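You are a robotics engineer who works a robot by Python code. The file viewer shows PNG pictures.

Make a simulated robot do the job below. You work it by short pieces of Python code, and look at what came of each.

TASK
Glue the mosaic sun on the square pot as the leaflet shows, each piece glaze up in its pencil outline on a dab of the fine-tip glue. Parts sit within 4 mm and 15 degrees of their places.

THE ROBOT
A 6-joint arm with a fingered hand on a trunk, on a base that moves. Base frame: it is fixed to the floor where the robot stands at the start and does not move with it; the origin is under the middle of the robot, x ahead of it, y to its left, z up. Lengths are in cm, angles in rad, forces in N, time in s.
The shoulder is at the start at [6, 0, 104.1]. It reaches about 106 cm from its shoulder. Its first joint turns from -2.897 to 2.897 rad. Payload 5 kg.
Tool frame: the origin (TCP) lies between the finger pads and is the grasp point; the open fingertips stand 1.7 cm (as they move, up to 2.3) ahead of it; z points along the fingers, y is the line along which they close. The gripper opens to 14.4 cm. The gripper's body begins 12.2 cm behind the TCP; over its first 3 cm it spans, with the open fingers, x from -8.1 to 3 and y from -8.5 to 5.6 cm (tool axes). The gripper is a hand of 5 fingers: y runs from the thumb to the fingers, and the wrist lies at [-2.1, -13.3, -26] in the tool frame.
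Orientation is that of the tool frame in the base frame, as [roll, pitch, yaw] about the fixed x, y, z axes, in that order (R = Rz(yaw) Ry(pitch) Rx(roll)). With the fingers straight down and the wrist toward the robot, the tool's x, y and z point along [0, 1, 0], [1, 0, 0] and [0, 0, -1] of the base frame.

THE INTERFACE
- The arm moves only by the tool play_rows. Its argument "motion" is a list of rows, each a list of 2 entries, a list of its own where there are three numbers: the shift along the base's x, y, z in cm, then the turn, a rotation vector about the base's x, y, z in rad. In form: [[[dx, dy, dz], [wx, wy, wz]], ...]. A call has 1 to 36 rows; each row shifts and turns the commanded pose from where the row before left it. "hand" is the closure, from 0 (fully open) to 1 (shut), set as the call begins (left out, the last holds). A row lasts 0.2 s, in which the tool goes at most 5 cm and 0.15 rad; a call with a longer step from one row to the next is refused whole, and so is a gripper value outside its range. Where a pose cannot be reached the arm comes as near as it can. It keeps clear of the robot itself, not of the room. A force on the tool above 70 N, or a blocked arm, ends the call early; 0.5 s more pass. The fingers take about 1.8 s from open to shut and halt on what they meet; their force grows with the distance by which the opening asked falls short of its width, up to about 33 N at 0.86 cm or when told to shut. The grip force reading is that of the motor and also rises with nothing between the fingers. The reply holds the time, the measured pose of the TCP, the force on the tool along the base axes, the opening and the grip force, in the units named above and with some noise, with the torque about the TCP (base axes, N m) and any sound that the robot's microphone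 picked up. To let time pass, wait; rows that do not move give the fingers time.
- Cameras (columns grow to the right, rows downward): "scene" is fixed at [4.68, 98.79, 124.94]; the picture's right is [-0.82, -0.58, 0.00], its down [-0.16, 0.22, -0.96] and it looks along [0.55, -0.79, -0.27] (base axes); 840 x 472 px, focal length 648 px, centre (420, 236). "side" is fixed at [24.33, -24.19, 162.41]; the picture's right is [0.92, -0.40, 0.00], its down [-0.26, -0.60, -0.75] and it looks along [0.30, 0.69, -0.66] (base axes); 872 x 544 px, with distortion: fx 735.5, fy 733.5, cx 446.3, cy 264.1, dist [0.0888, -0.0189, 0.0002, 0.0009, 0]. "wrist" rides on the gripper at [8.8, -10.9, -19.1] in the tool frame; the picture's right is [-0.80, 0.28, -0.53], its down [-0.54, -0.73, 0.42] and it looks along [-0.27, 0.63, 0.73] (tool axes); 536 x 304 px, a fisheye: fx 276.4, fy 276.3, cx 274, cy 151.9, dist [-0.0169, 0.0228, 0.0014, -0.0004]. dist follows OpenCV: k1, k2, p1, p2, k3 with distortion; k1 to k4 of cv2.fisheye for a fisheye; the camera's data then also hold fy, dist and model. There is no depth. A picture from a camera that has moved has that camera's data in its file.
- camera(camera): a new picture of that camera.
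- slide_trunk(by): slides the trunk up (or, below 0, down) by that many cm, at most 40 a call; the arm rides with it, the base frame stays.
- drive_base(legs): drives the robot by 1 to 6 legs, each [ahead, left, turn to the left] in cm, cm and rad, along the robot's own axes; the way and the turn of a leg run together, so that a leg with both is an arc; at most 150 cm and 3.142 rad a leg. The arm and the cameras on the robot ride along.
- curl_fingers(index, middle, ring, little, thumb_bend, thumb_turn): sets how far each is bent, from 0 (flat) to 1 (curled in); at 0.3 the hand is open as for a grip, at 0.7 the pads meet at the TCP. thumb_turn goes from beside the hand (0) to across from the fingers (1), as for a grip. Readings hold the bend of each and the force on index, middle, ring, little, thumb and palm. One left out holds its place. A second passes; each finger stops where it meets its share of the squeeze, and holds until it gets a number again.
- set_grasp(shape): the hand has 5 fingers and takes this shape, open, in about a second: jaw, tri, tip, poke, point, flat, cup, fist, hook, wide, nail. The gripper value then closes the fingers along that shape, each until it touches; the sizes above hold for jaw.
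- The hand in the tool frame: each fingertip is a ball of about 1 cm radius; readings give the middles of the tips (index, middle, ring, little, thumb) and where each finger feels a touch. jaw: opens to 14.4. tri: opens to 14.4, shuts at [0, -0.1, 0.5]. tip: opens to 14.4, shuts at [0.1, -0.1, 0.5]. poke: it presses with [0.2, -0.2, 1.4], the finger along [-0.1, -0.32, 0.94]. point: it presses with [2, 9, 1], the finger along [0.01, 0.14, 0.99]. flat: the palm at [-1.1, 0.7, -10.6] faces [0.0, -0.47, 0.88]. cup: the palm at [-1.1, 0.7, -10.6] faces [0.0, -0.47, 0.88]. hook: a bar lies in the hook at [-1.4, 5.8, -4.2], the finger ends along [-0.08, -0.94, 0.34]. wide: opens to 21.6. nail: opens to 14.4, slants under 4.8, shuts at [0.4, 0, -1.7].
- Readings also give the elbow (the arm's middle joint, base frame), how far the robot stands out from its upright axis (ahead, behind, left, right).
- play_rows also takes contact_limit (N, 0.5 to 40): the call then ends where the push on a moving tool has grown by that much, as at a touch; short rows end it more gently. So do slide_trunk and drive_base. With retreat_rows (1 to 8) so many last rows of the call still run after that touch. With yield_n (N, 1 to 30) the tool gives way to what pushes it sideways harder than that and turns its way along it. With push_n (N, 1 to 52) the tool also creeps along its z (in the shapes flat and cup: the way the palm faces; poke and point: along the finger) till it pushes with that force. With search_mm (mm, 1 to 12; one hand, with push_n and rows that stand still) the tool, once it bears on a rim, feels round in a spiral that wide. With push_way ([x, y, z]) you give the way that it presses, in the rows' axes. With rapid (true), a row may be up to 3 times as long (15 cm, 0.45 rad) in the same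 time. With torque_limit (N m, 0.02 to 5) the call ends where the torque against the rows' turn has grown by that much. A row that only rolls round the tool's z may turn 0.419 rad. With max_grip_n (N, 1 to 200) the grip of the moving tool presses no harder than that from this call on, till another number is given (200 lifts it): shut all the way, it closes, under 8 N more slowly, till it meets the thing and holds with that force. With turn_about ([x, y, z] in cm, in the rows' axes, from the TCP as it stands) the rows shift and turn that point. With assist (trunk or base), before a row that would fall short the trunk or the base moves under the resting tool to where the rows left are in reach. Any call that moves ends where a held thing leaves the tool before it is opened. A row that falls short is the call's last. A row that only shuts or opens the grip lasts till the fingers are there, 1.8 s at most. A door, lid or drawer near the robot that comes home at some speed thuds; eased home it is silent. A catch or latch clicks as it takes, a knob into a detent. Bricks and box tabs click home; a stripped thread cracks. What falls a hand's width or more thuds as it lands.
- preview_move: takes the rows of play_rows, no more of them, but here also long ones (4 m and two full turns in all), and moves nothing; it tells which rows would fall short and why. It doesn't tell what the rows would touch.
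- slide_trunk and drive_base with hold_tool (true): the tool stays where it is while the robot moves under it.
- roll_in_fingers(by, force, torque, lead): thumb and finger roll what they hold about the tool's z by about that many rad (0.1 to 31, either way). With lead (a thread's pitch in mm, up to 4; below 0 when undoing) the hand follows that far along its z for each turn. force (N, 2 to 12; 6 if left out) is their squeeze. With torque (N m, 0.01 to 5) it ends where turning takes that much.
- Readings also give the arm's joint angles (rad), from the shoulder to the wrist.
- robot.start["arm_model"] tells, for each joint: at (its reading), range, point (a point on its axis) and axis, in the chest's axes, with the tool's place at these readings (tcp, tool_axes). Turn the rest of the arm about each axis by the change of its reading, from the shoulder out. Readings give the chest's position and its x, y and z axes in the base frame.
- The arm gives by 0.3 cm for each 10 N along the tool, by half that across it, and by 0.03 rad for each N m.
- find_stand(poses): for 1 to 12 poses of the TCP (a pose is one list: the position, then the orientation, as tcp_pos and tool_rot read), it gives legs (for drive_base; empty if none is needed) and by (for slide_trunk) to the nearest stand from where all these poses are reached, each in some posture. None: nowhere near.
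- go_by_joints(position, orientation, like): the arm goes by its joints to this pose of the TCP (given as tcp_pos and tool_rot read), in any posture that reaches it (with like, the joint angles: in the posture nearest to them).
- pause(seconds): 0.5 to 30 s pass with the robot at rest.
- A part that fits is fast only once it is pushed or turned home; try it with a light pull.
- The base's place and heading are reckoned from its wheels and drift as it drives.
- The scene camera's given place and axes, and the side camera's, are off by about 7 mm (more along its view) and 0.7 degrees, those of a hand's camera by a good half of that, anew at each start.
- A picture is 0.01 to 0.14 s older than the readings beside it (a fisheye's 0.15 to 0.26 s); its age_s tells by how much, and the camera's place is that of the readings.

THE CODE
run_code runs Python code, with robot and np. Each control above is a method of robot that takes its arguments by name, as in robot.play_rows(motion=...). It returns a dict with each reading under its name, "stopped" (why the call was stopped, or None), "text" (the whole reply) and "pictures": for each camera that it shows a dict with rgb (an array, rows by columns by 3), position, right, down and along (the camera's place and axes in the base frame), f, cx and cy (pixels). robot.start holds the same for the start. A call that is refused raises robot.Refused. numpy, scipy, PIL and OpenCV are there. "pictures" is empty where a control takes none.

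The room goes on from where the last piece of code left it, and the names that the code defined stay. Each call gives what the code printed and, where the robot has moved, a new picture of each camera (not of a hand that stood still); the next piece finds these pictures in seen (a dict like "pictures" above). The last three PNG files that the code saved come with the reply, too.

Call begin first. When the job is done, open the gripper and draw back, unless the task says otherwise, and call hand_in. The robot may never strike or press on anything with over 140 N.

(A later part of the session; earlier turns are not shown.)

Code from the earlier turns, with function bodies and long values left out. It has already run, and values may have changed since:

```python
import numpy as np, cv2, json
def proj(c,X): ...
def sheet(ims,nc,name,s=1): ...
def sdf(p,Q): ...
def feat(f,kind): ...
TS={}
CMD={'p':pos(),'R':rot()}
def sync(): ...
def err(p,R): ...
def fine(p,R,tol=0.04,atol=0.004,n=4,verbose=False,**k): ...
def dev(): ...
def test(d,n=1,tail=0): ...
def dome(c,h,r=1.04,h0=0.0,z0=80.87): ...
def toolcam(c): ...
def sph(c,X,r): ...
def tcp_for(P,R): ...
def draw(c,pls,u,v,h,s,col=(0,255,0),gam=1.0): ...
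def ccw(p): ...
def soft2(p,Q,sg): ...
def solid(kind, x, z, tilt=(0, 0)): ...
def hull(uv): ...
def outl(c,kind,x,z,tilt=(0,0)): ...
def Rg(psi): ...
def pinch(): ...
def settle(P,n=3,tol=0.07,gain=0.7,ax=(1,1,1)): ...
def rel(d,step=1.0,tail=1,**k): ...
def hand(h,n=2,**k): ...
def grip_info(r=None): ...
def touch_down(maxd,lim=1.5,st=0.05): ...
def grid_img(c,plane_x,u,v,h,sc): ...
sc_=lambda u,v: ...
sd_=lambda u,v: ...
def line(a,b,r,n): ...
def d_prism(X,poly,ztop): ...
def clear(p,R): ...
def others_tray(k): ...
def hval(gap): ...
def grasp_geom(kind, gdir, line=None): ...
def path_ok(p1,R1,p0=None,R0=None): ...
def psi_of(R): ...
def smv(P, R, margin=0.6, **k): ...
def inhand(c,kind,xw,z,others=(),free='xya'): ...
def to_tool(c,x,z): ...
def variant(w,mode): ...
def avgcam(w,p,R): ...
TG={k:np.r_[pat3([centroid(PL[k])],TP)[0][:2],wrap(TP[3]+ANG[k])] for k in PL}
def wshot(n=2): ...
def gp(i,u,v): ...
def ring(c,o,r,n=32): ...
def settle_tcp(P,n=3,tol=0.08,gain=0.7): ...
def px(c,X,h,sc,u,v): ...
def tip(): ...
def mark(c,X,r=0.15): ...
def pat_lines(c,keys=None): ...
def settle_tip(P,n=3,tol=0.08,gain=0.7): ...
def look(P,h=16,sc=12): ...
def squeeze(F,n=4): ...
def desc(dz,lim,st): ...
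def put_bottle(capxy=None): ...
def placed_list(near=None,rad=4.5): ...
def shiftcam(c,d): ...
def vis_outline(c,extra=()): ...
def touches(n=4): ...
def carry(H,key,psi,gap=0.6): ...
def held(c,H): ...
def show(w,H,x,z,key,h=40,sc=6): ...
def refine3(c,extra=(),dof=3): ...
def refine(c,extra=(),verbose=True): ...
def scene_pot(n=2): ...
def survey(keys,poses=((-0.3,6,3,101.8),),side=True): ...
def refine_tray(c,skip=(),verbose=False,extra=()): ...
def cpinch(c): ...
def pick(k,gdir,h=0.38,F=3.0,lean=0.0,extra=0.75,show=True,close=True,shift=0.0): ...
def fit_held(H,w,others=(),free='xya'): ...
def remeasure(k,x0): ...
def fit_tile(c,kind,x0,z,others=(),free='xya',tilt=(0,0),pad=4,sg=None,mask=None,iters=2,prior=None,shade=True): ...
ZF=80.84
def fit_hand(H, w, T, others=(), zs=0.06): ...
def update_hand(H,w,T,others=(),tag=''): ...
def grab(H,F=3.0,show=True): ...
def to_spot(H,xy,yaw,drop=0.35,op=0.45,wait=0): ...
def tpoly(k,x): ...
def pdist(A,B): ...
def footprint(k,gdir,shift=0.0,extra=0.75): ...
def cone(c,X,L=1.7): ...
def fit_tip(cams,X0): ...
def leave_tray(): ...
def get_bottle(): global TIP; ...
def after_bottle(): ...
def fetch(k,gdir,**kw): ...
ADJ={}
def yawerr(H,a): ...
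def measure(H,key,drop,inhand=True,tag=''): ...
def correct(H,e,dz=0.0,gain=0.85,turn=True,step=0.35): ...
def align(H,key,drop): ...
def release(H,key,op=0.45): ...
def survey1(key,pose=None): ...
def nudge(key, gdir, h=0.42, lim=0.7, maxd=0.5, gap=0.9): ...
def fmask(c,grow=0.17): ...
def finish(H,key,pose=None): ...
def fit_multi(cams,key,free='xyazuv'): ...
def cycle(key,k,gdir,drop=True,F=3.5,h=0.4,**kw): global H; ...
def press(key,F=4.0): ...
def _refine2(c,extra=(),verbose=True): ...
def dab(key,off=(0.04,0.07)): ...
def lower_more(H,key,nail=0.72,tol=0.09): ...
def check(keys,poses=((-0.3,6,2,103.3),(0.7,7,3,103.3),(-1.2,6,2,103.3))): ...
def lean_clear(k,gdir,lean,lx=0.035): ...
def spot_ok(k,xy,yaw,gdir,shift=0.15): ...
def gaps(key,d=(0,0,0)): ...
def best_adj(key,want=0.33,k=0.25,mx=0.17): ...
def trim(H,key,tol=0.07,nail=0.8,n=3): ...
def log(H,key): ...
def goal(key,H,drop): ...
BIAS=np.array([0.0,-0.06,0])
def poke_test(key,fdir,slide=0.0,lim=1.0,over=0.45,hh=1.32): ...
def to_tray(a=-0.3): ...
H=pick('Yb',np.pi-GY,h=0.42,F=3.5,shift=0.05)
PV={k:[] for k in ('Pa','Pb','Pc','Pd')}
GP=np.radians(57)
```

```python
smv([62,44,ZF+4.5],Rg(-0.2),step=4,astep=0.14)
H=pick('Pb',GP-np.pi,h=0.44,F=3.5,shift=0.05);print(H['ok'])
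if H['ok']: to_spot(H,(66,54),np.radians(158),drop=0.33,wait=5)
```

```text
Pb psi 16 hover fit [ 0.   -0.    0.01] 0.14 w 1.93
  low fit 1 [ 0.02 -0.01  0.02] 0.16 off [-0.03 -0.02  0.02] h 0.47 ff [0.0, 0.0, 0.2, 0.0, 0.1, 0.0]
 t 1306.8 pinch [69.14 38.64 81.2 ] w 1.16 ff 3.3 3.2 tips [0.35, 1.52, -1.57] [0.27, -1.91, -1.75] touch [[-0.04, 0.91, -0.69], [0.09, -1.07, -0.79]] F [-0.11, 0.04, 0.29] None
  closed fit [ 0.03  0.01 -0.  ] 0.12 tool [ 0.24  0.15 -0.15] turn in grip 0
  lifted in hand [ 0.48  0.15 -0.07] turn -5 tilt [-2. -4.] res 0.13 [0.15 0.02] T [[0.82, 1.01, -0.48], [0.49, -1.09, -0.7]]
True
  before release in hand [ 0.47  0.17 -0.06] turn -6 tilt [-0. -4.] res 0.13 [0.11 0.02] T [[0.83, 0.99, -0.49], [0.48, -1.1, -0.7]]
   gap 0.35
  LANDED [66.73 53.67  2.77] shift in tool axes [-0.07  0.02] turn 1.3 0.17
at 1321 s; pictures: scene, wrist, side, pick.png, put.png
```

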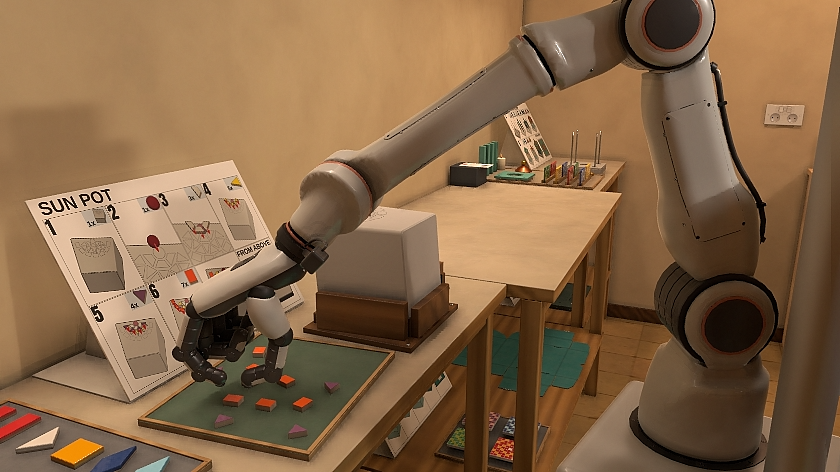

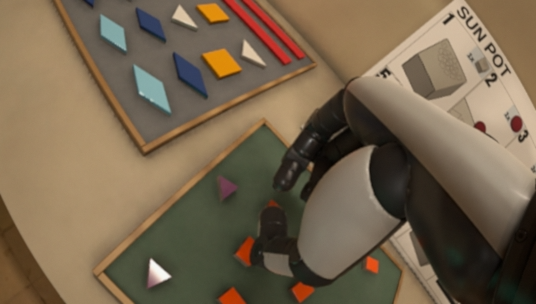

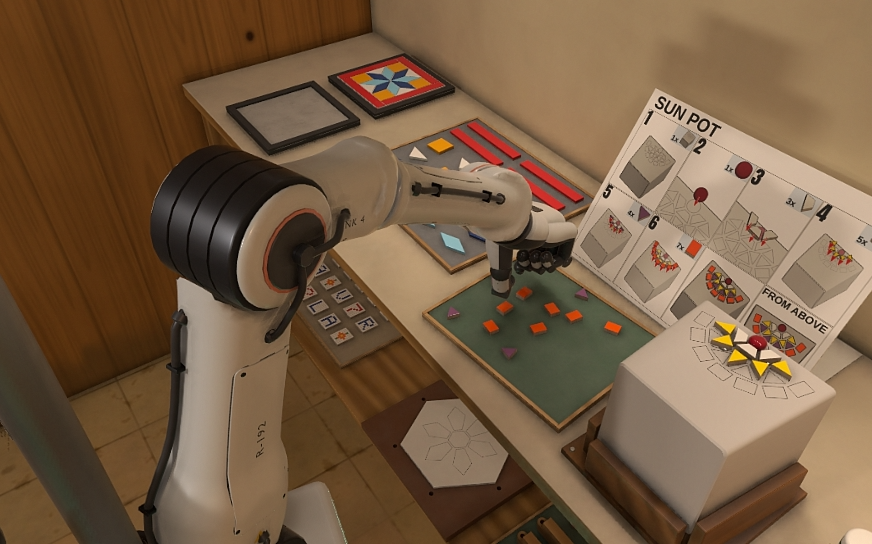

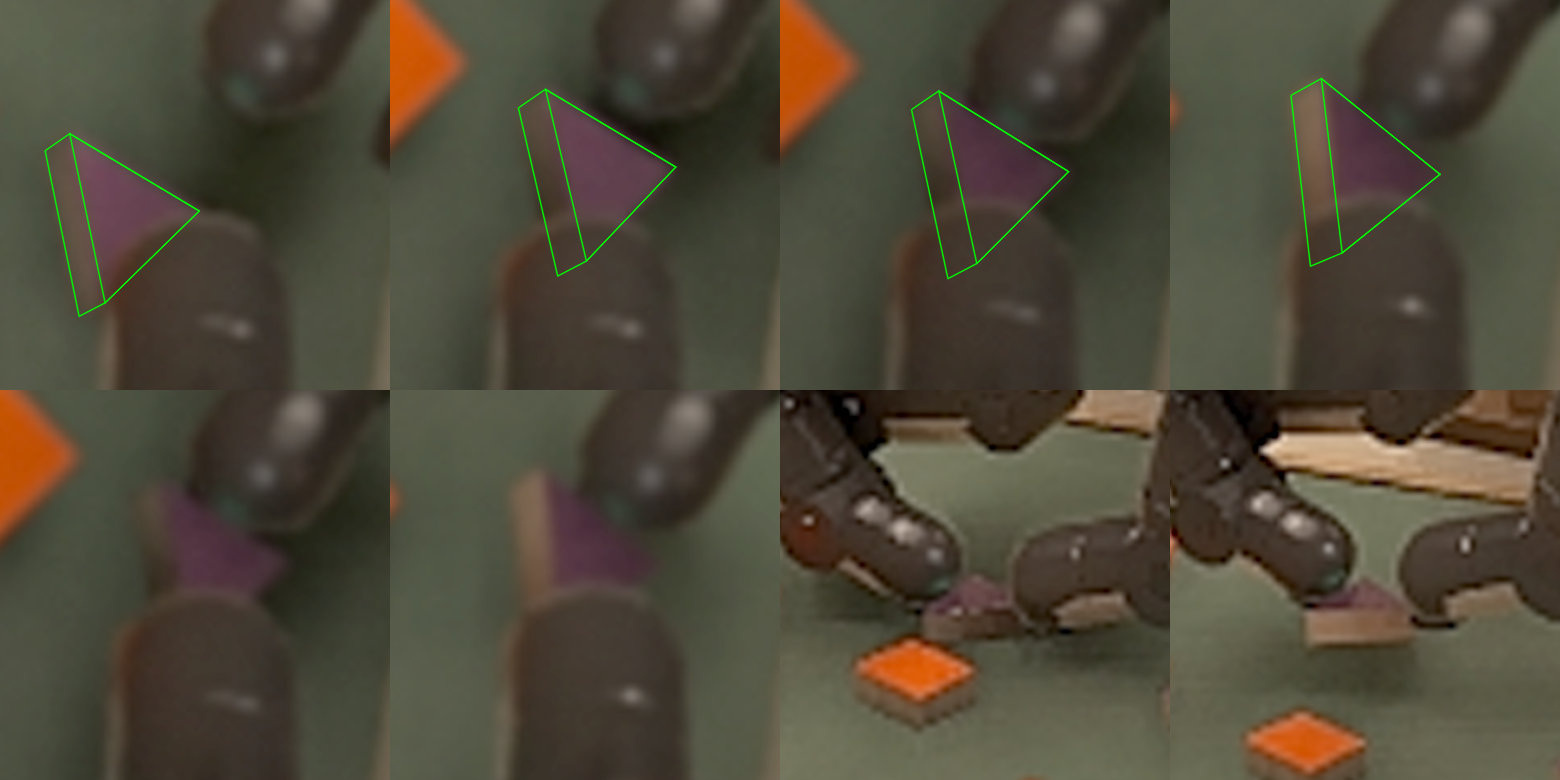

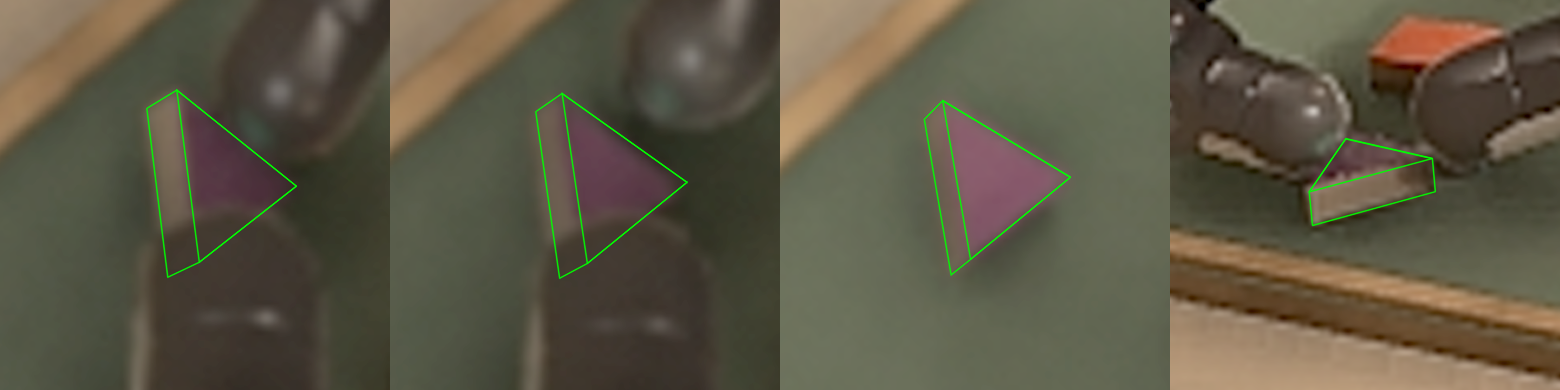

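```python
smv([72,48,ZF+4.5],Rg(-0.6),step=4,astep=0.14)
H=pick('Pa',-GP,h=0.44,F=3.5,shift=0.05);print(H['ok'])
```

```text
Pa psi -74 hover fit [-0.03 -0.12  0.08] 0.43 w 1.92
  low fit 0 [-0.07 -0.02  0.03] 0.29 off [-0.    0.05  0.03] h 0.47 ff [0.1, 0.0, 0.0, 0.0, 0.0, 0.0]
 t 1329.9 pinch [78.3  45.51 81.35] w 1.21 ff 3.1 3.1 tips [0.51, 1.59, -1.62] [0.35, -1.83, -1.77] touch [[0.36, 0.98, -0.7], [0.66, -1.05, -0.68]] F [0.09, -0.06, 0.38] None
  closed fit [ 0.06 -0.12  0.16] 0.36 tool [ 0.34 -0.27 -0.04] turn in grip 9
  lifted in hand [ 0.36 -0.41 -0.05] turn 10 tilt [-1. -9.] res 0.21 [0.02 0.01] T [[0.43, 0.92, -0.68], [0.57, -1.12, -0.69]]
True
at 1332 s; pictures: scene, wrist, side, pick.png
```

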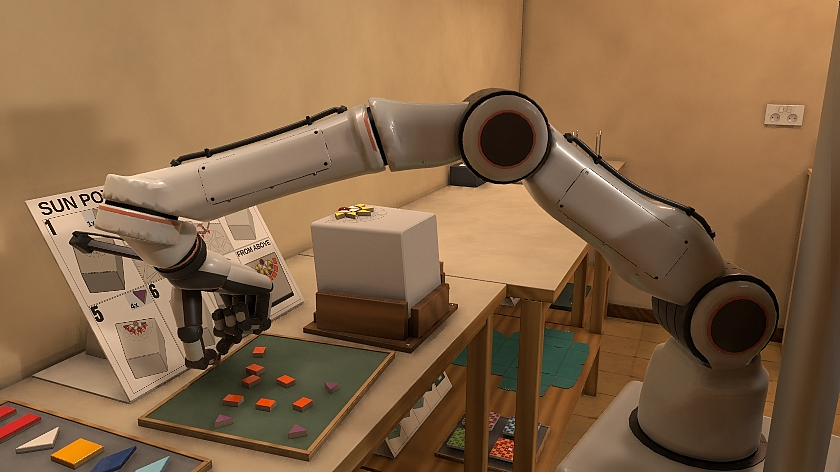

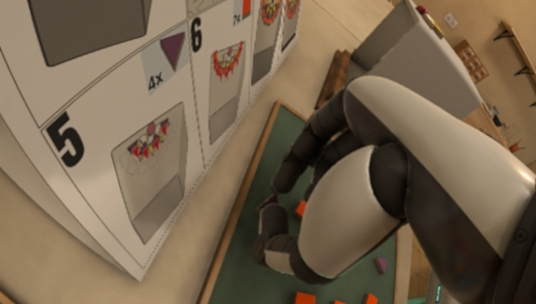

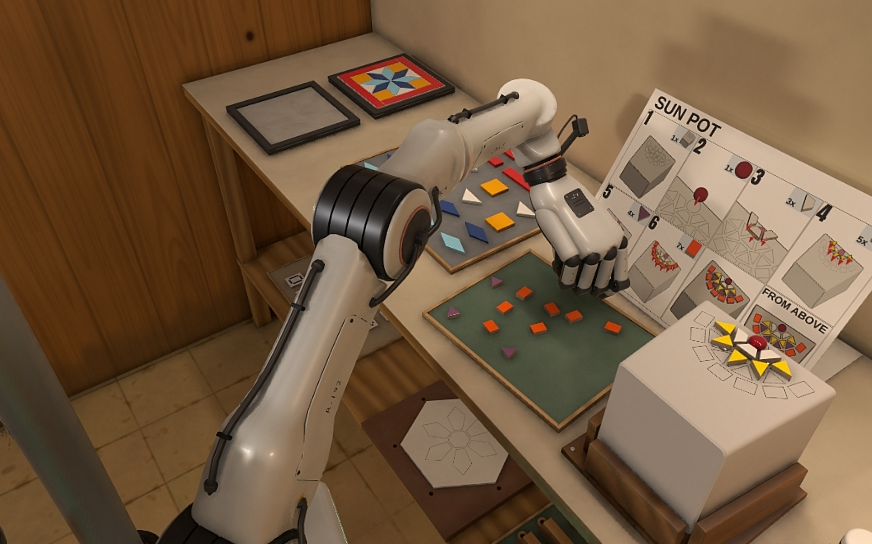

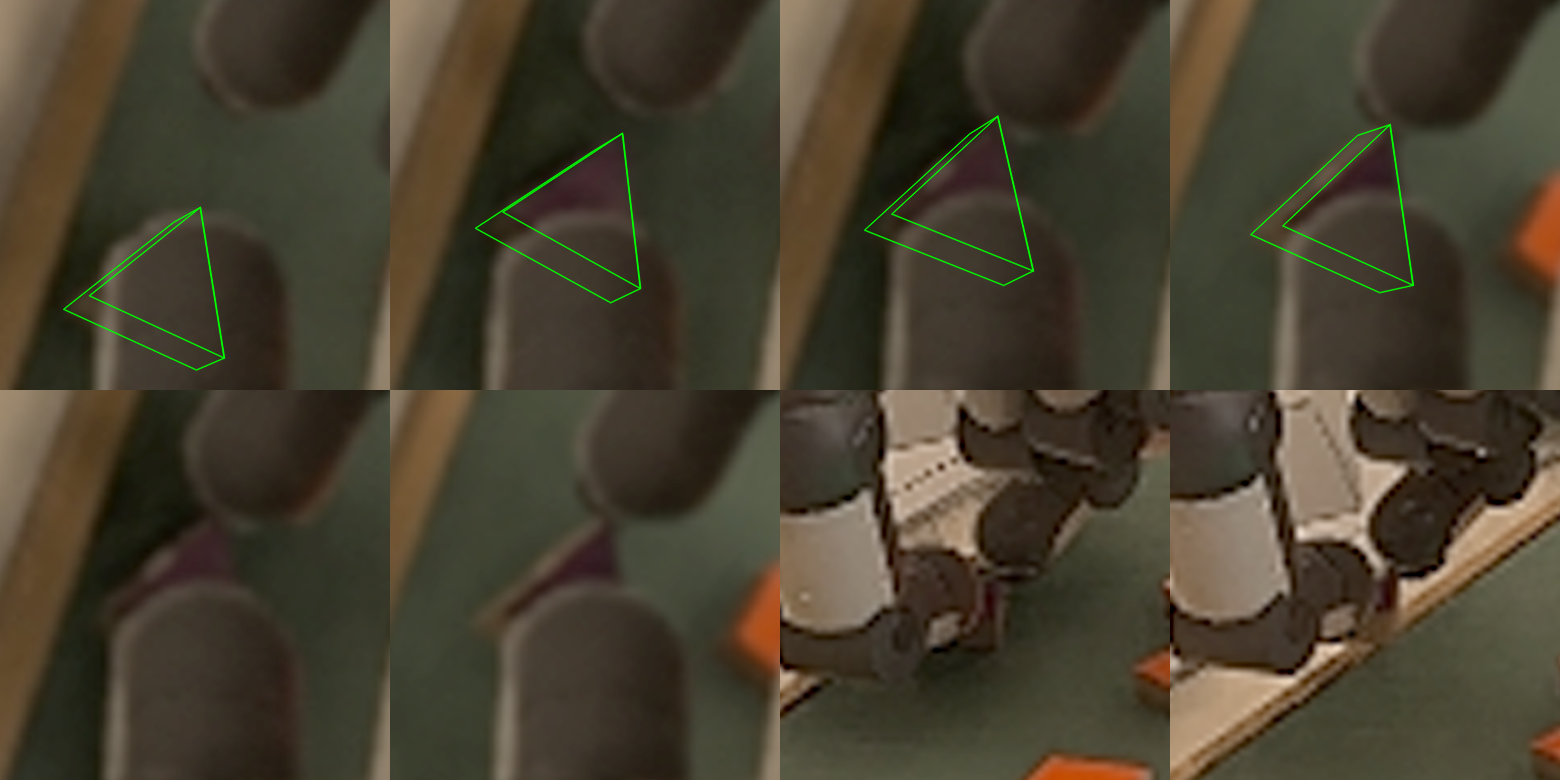

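```python
smv([72,48,ZF+4.0],Rg(-0.3),step=3,astep=0.14)
to_spot(H,(73,52),np.radians(145),drop=0.33,wait=3)
def which_base(k):
    w=refine_tray(wshot(4),[k]);res=[]
    for d in (0,123,-123):
        x0=TS[k].copy();x0[2]+=np.radians(d);f,e=fit_tile(w,'P',x0,ZF,others_tray(k));res.append((round(float(e),3),f[:3].round(2).tolist()))
    print(k,res);return w,res
which_base('Pa');print(footprint('Pa',np.pi,0.05),footprint('Pb',np.pi,0.05))
```

```text
before release in hand [ 0.35 -0.35 -0.05] turn 8 tilt [ 0. -6.] res 0.17 [0.04 0.03] T [[0.41, 0.99, -0.68], [0.23, -1.01, -0.65]]
   gap 0.36
  LANDED [73.49 51.7   2.48] shift in tool axes [ 0.08 -0.19] turn -1.6 0.17
Pa [(0.168, [73.49, 51.7, 2.48]), (0.253, [73.51, 51.64, 4.6]), (0.246, [73.55, 51.69, 0.37])]
(-38, (0.94, 'Pb'), array([20.2, 17.7,  4.7])) (-21, (1.13, 'Oa'), array([23.4, 21.1,  9. ]))
at 1347 s; pictures: scene, wrist, side, put.png
```

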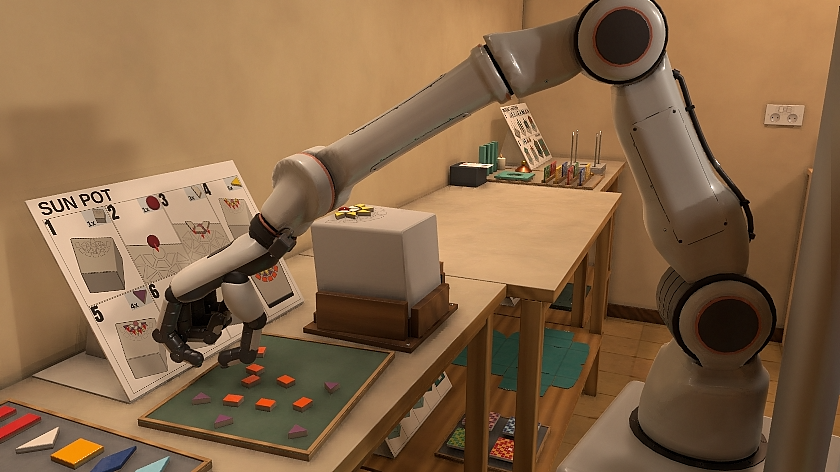

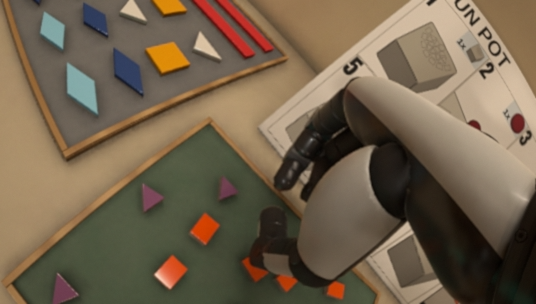

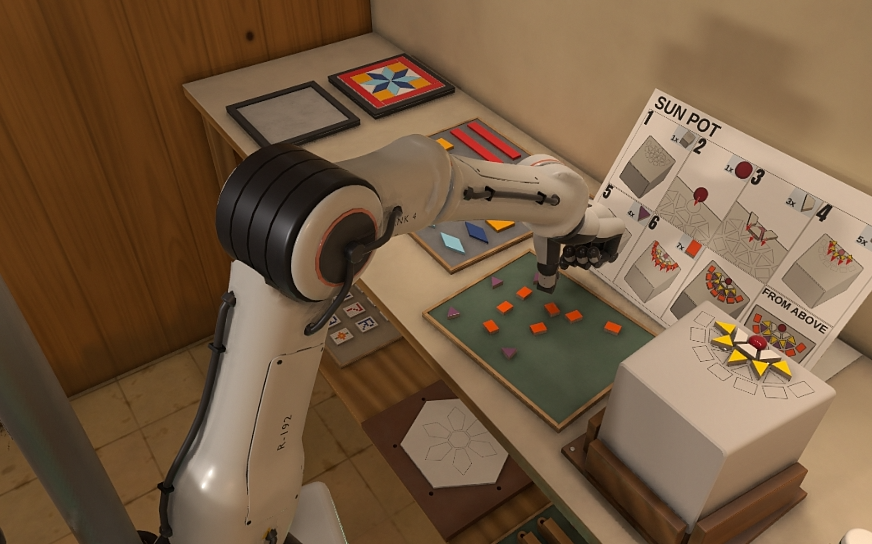

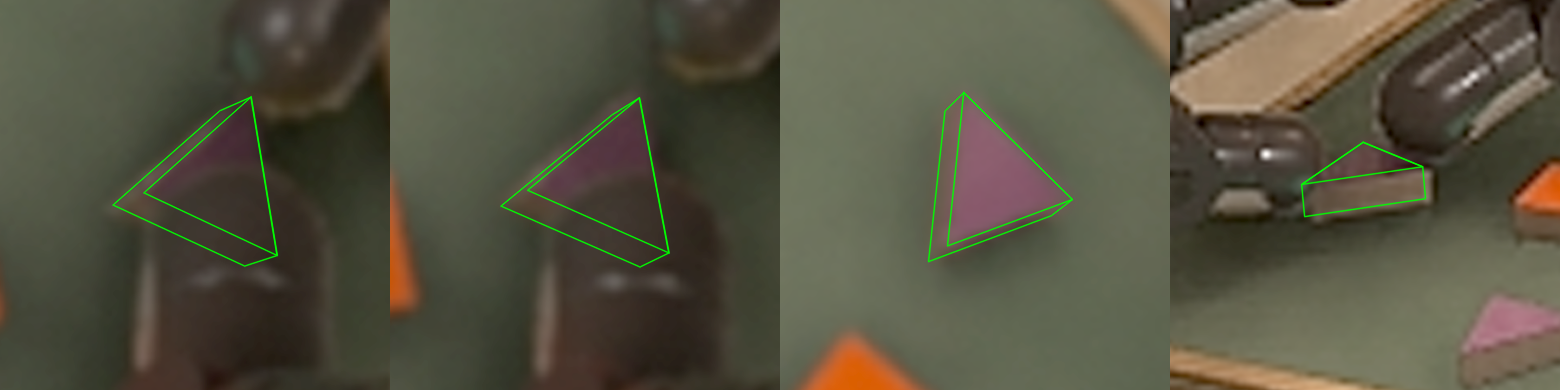

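```python
smv([64,42,ZF+4.5],Rg(-0.3),step=4,astep=0.14)
H=pick('Pc',GP-np.pi,h=0.44,F=3.5,shift=0.2);print(H['ok'])
if H['ok']:
    to_spot(H,(66,36),np.radians(185),drop=0.33)
    H=pick('Pc',np.pi,h=0.44,F=3.5,shift=0.05)
    if H['ok']: to_spot(H,(66,36),np.radians(190),drop=0.33,wait=3)
```

```text
Pc psi -59 hover fit [0.05 0.02 0.  ] 0.15 w 1.96
  low fit 1 [ 0.02 -0.01 -0.  ] 0.15 off [-0.01 -0.    0.03] h 0.47 ff [0.1, 0.1, 0.0, 0.1, 0.0, 0.0]
 t 1355.8 pinch [61.78 39.67 81.37] w 1.29 ff 2.2 2.2 tips [0.38, 1.66, -1.7] [0.31, -1.86, -1.75] touch [[0.29, 0.84, -0.68], [0.23, -1.1, -0.65]] F [-0.18, -0.15, 0.28] None
  closed fit [ 0.04  0.06 -0.11] 0.15 tool [ 0.19  0.21 -0.05] turn in grip -6
  lifted in hand [ 0.22  0.2  -0.05] turn -5 tilt [-3. -3.] res 0.13 [0.06 0.06] T [[0.21, 0.93, -0.67], [0.23, -1.12, -0.68]]
True
  before release in hand [ 0.23  0.18 -0.06] turn -6 tilt [-1. -1.] res 0.16 [0.04 0.05] T [[0.19, 0.89, -0.7], [0.29, -1.09, -0.72]]
   gap 0.37
  LANDED [66.41 35.83 -3.07] shift in tool axes [0.09 0.05] turn 0.5 0.15
Pc psi 4 hover fit [ 0.  0. -0.] 0.13 w 1.8
  low fit 1 [-0.    0.01 -0.01] 0.16 off [0.02 0.01 0.05] h 0.49 ff [0.1, 0.1, 0.1, 0.0, 0.0, 0.0]
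 t 1375.5 pinch [66.64 35.85 81.2 ] w 0.95 ff 3.1 3.0 tips [0.41, 1.47, -1.47] [0.33, -1.72, -1.88] touch [[0.51, 0.83, -0.58], [0.5, -1.0, -0.71]] F [-0.2, -0.01, 0.34] None
  closed fit [-0.04  0.09  0.16] 0.15 tool [ 0.37 -0.41 -0.12] turn in grip 9
  lifted in hand [ 0.36 -0.42 -0.1 ] turn 8 tilt [-1. -1.] res 0.15 [ 0.02 -0.03] T [[0.5, 0.81, -0.59], [0.52, -0.99, -0.7]]
  before release in hand [ 0.35 -0.38 -0.09] turn 9 tilt [-1. -1.] res 0.15 [ 0.03 -0.01] T [[0.49, 0.81, -0.6], [0.49, -0.97, -0.7]]
   gap 0.15
  LANDED [66.69 35.83 -2.95] shift in tool axes [0.15 0.  ] turn -0.4 0.17
at 1387 s; pictures: scene, wrist, side, pick.png, put.png
```

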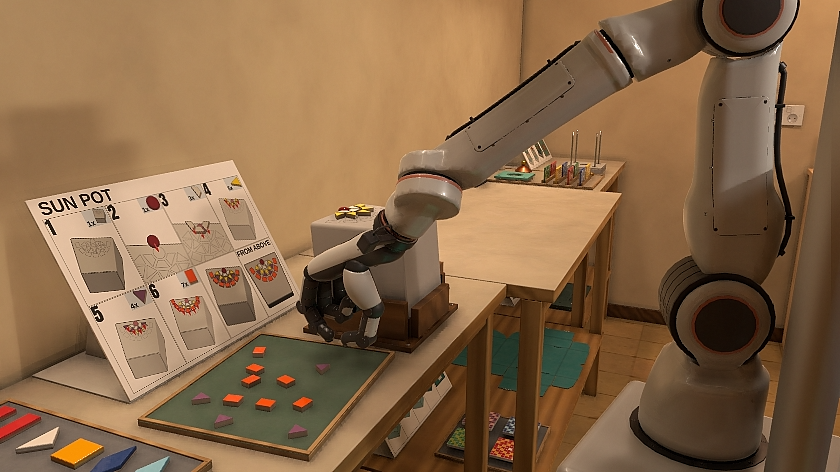

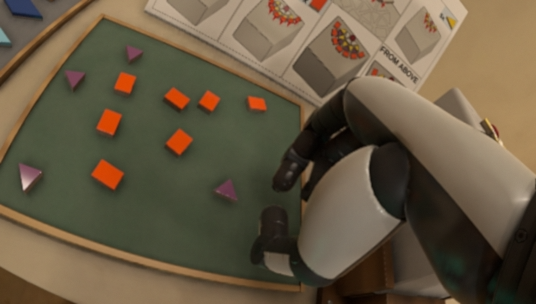

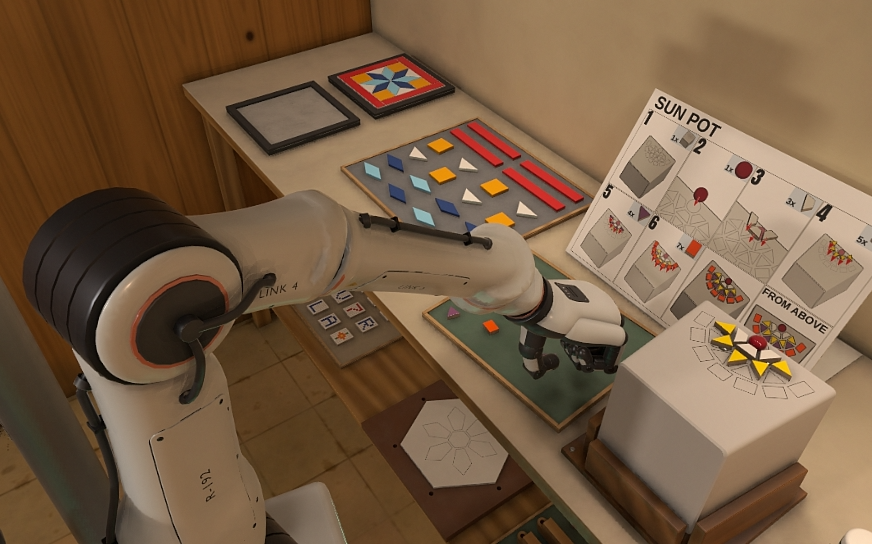

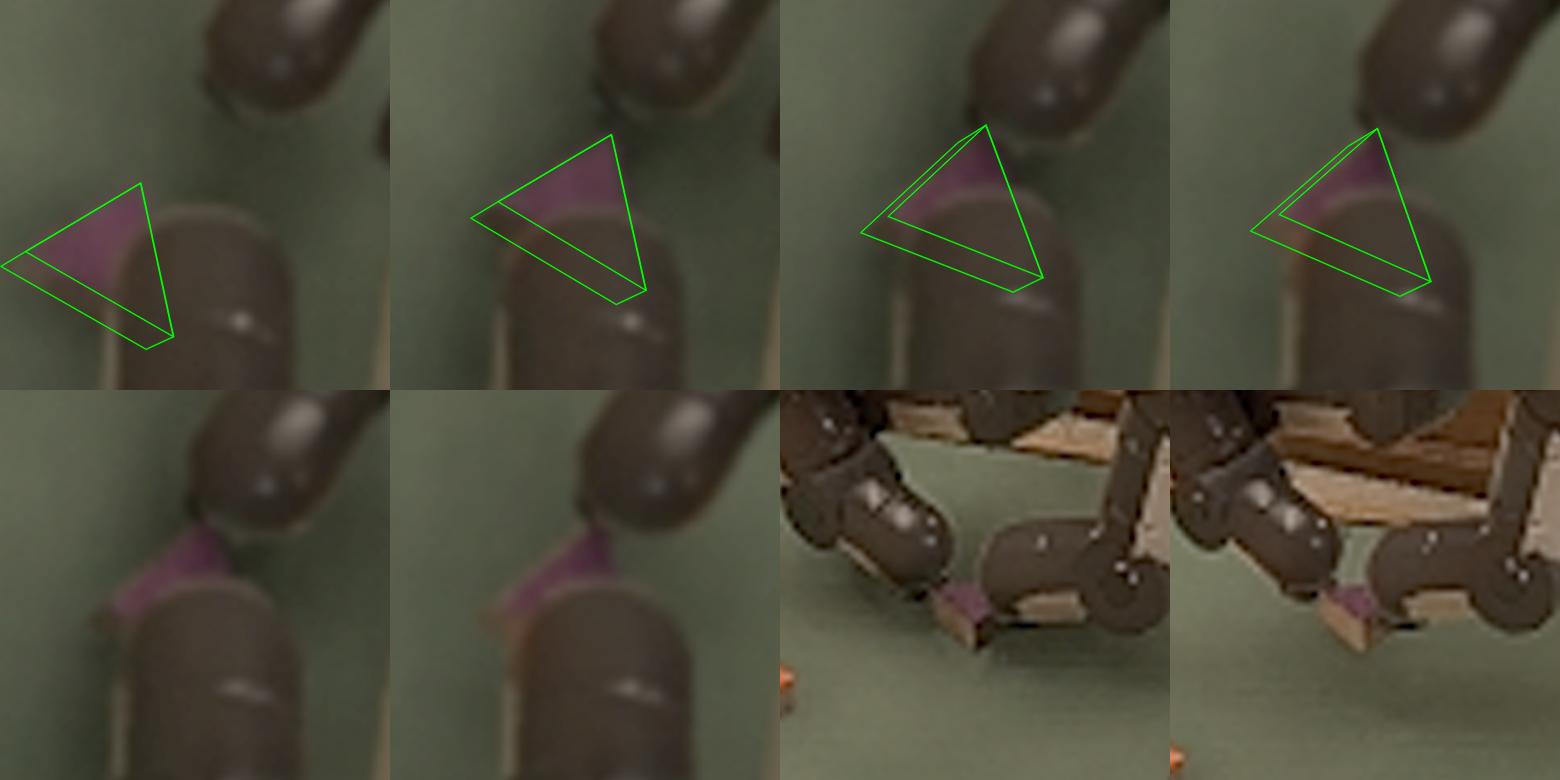

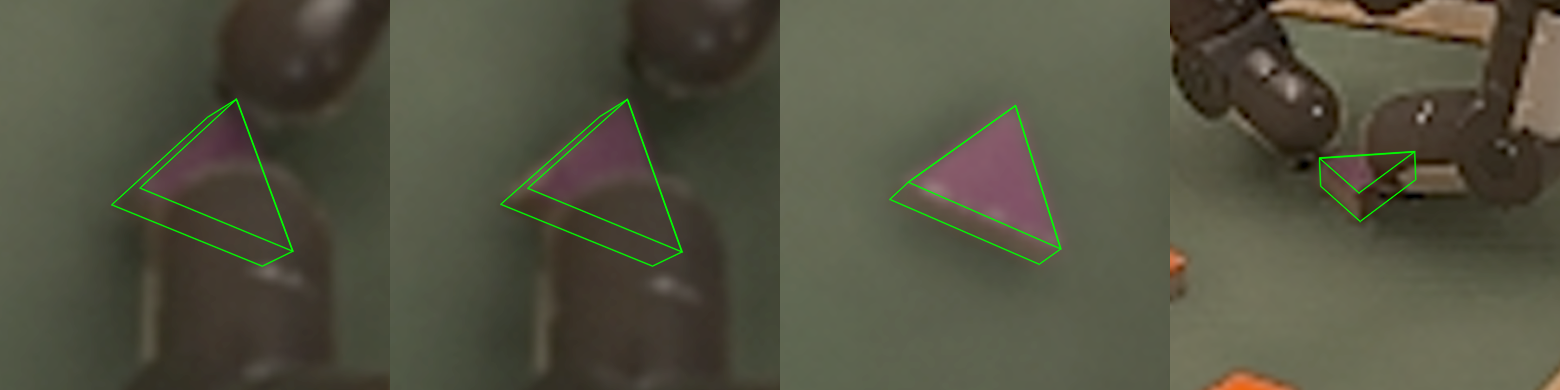

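```python
for k in ('P0','P1','P2','P3'):
    d=best_adj(k);print(k,gaps(k),'->',d,gaps(k,d))
def goal(key,H,drop):
    b=BIAS.copy()
    if key[0]=='Y': b[0]=np.clip(0.45*(H['t'][0]-0.2),-0.06,0.13)
    return TG[key]+ADJ.get(key,0)-np.r_[CMD['R'].apply(b)[:2],0]
BIAS=np.array([0.06,-0.08,0])
ADJ['P2']=np.array([0.0,0.0,0])
cycle('P2','Pc',np.pi,True,F=3.5,h=0.46,shift=0.12)
```

```text
P0 {'Y0': 0.42, 'Y1': 0.06, 'O0?': 0.43, 'O1?': 0.41, 'O2?': 0.54} -> [0.04 0.16 0.  ] {'Y0': 0.37, 'Y1': 0.23, 'O0?': 0.3, 'O1?': 0.34, 'O2?': 0.59}
P1 {'Y1': 0.51, 'Y2': 0.24, 'O2?': 0.35, 'O3?': 0.36} -> [-0.02  0.06  0.  ] {'Y1': 0.48, 'Y2': 0.3, 'O2?': 0.32, 'O3?': 0.35}
P2 {'Y2': 0.32, 'Y3': 0.35, 'O3?': 0.36, 'O4?': 0.35} -> [-0. -0.  0.] {'Y2': 0.32, 'Y3': 0.35, 'O3?': 0.36, 'O4?': 0.35}
P3 {'Y3': 0.29, 'Y4': 0.38, 'O4?': 0.54, 'O5?': 0.41, 'O6?': 0.43} -> [ 0.02 -0.02  0.  ] {'Y3': 0.32, 'Y4': 0.37, 'O4?': 0.55, 'O5?': 0.4, 'O6?': 0.41}
footprint (11, (3.62, 'Of'), array([ 6.8,  4.8, 11.3]))
tip [-0.03  0.14  8.58] [2.6, 3.3, 0.1, 0.0, 5.1, 0.1] 2.8 t 1403.5
dab P2 tip at [-0.05  0.01 -0.13] [0.02, 0.25, 0.24] t 1414.4
cap err [-0.078  0.111]
  in to 90.23 [-0.4, -0.2, 0.6] [0.03, -0.03, 0.02] True
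  open 5.39 [0.0, 0.1, 0.0, 0.0, 0.0, 0.2]
Pc psi 11 hover fit [-0.02  0.01 -0.  ] 0.14 w 1.81
  low fit 2 [ 0.02 -0.02  0.02] 0.16 off [-0.03 -0.    0.01] h 0.47 ff [0.0, 0.0, 0.1, 0.0, 0.1, 0.0]
 t 1441.7 pinch [66.88 35.95 81.43] w 0.85 ff 4.0 3.8 tips [0.42, 1.5, -1.57] [0.37, -1.73, -1.79] touch [[0.5, 0.77, -0.58], [0.47, -1.0, -0.77]] F [0.05, -0.08, 0.49] None
  closed fit [-0.09  0.1   0.13] 0.16 tool [ 0.32 -0.38 -0.05] turn in grip 8
  lifted in hand [ 0.32 -0.41 -0.05] turn 8 tilt [-2.  2.] res 0.16 [ 0.02 -0.01] T [[0.5, 0.79, -0.56], [0.5, -1.02, -0.68]]
place psi 22
  high in hand [ 0.4  -0.38 -0.05] turn 9 tilt [ 3. -7.] res 0.24 [ 0.   -0.01] T [[0.64, 0.81, -0.61], [0.7, -0.97, -0.72]]
  high err [-0.42  0.36] -0.8 gap 1.51 nail 2.02 ref [0.03 0.06 0.08] F 0.27 3.1 3.0 t 1450.0
  mid in hand [ 0.38 -0.37 -0.04] turn 8 tilt [ 2. -3.] res 0.21 [0.08 0.02] T [[0.62, 0.88, -0.47], [0.93, -1.03, -0.7]]
  mid err [ 0.02 -0.04] -0.2 gap 0.89 nail 1.41 ref [-0.08  0.02  0.03] F -0.4 4.1 3.8 t 1451.8
  low in hand [ 0.4  -0.37 -0.03] turn 9 tilt [ 1. -4.] res 0.21 [0.05 0.  ] T [[0.6, 0.92, -0.47], [0.85, -1.01, -0.68]]
  low err [-0.08 -0.01] -0.6 gap 0.3 nail 0.82 ref [-0.09  0.05 -0.04] F 0.39 3.9 3.3 t 1453.7
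at 1454 s; pictures: scene, wrist, side, pick.png, align.png
```

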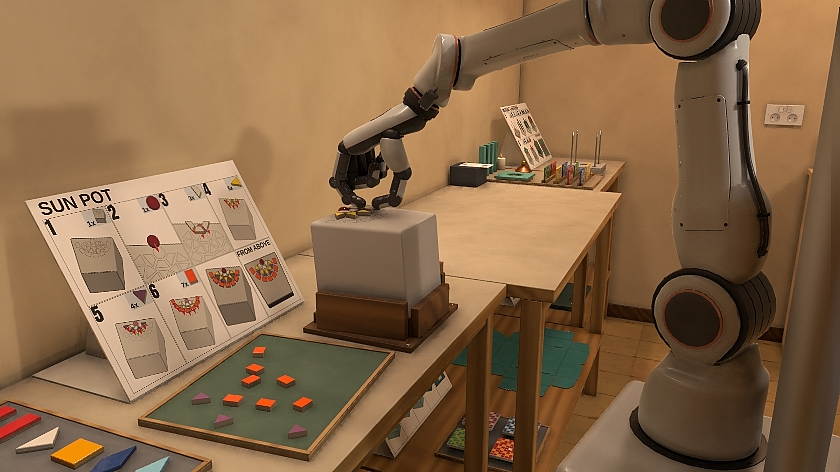

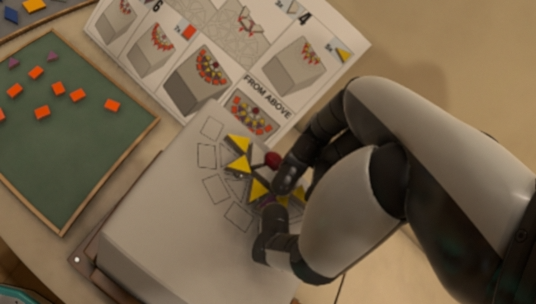

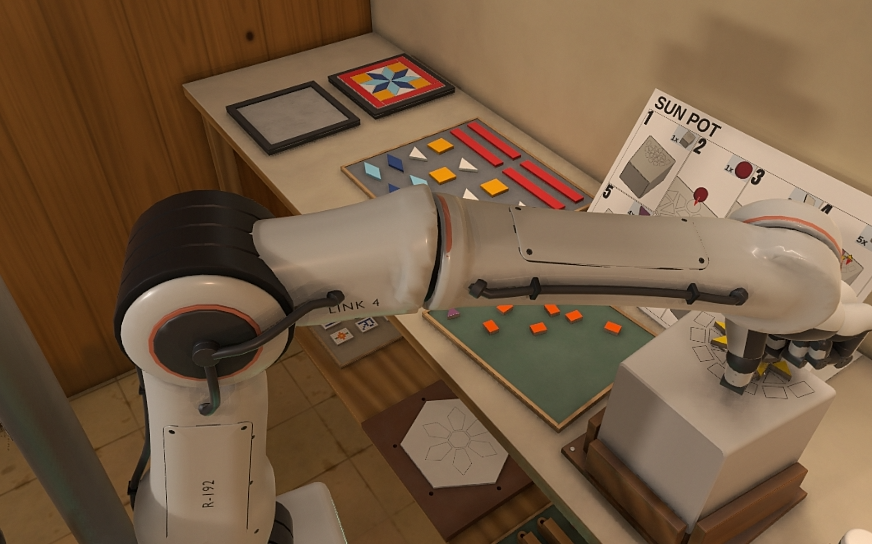

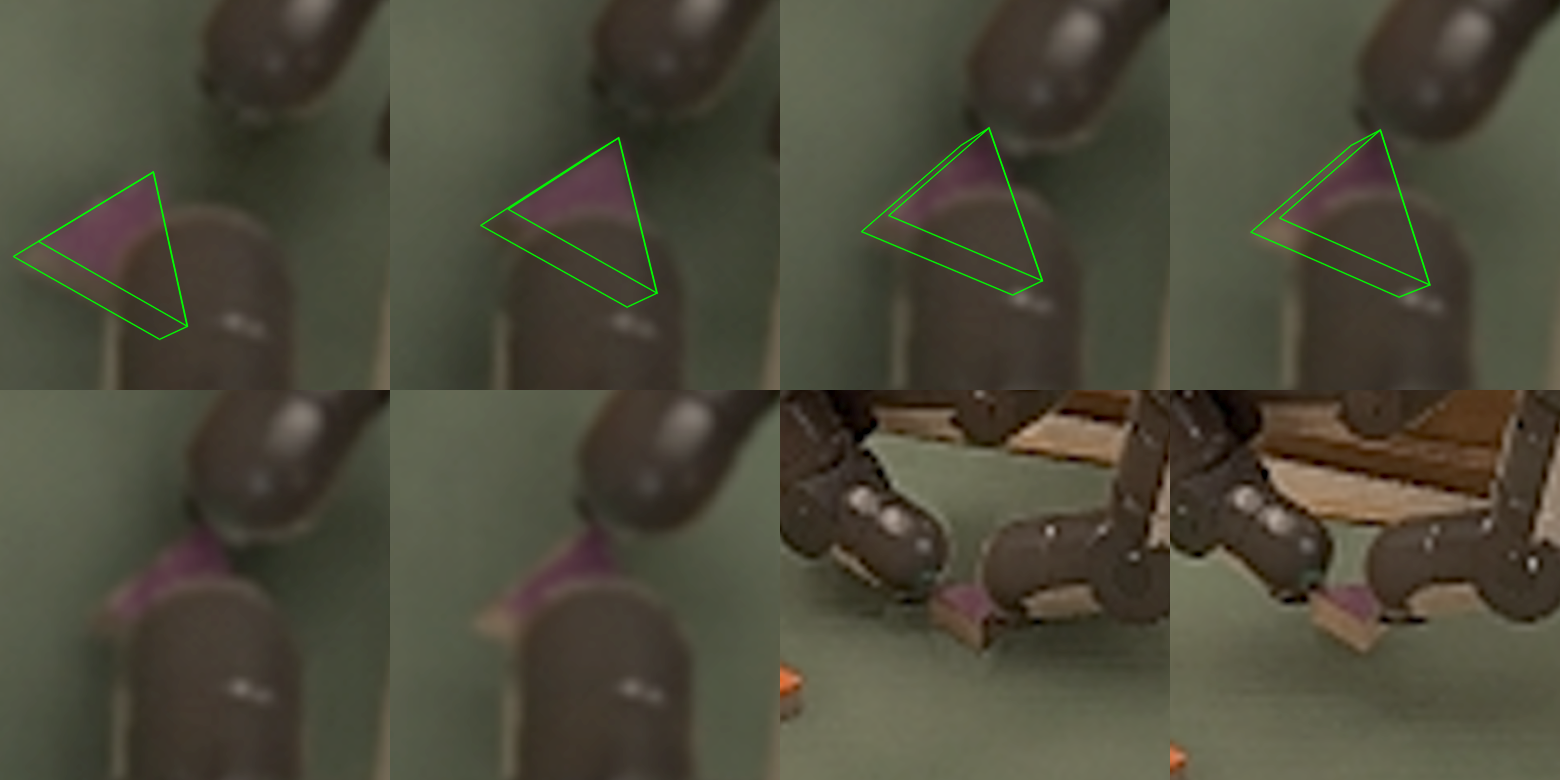

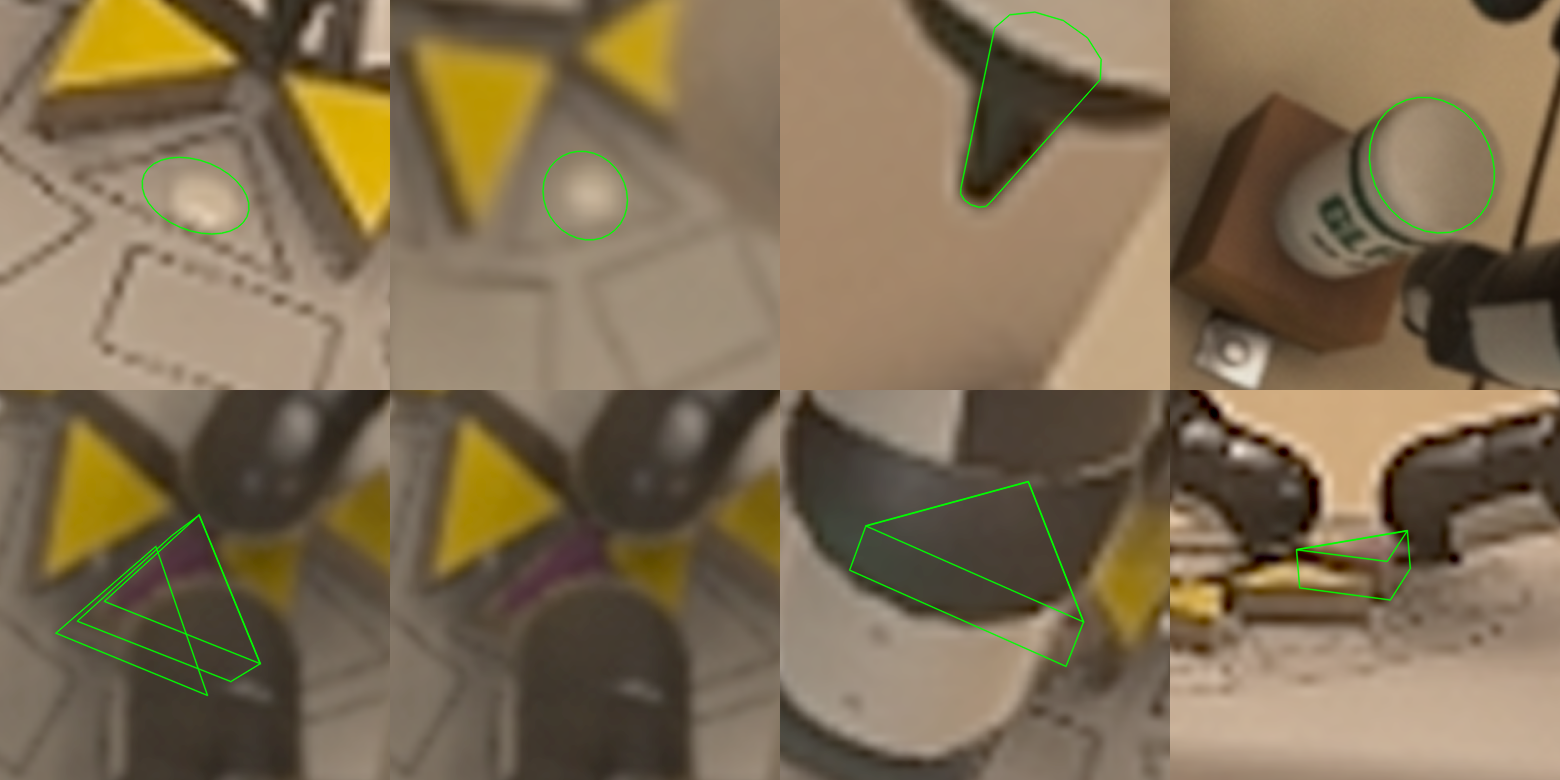

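```python
BIAS=np.array([0.05,-0.06,0])
trim(H,'P2',nail=0.8,n=2);finish(H,'P2');log(H,'P2')
```

```text
last err [0.03 0.02] -0.6 gap 0.31 nail 0.83 ref [-0.09  0.05  0.09] F -0.2 4.0 3.0 t 1454.6
  pred [ 0.05 -0.04]
released P2 t 1455.9 dab age 42 ff 0.0 0.0
SET P2 off [0.03 0.01] |0.03| turn -0.0 tilt [ 2. -2.] res 0.27
  pressed [1.2, 0.0, 0.1, 0.0, 0.0, 0.1] Fz 2.23 at [-0.    0.29  0.69] t 1465.0
SET P2 off [0.06 0.01] |0.06| turn 0.3 tilt [-2. -1.] res 0.29
  release shift in tool axes ('P2', [0.4, -0.37, -0.04], [0.05, 0.02])
at 1467 s; pictures: scene, wrist, side, set.png
```

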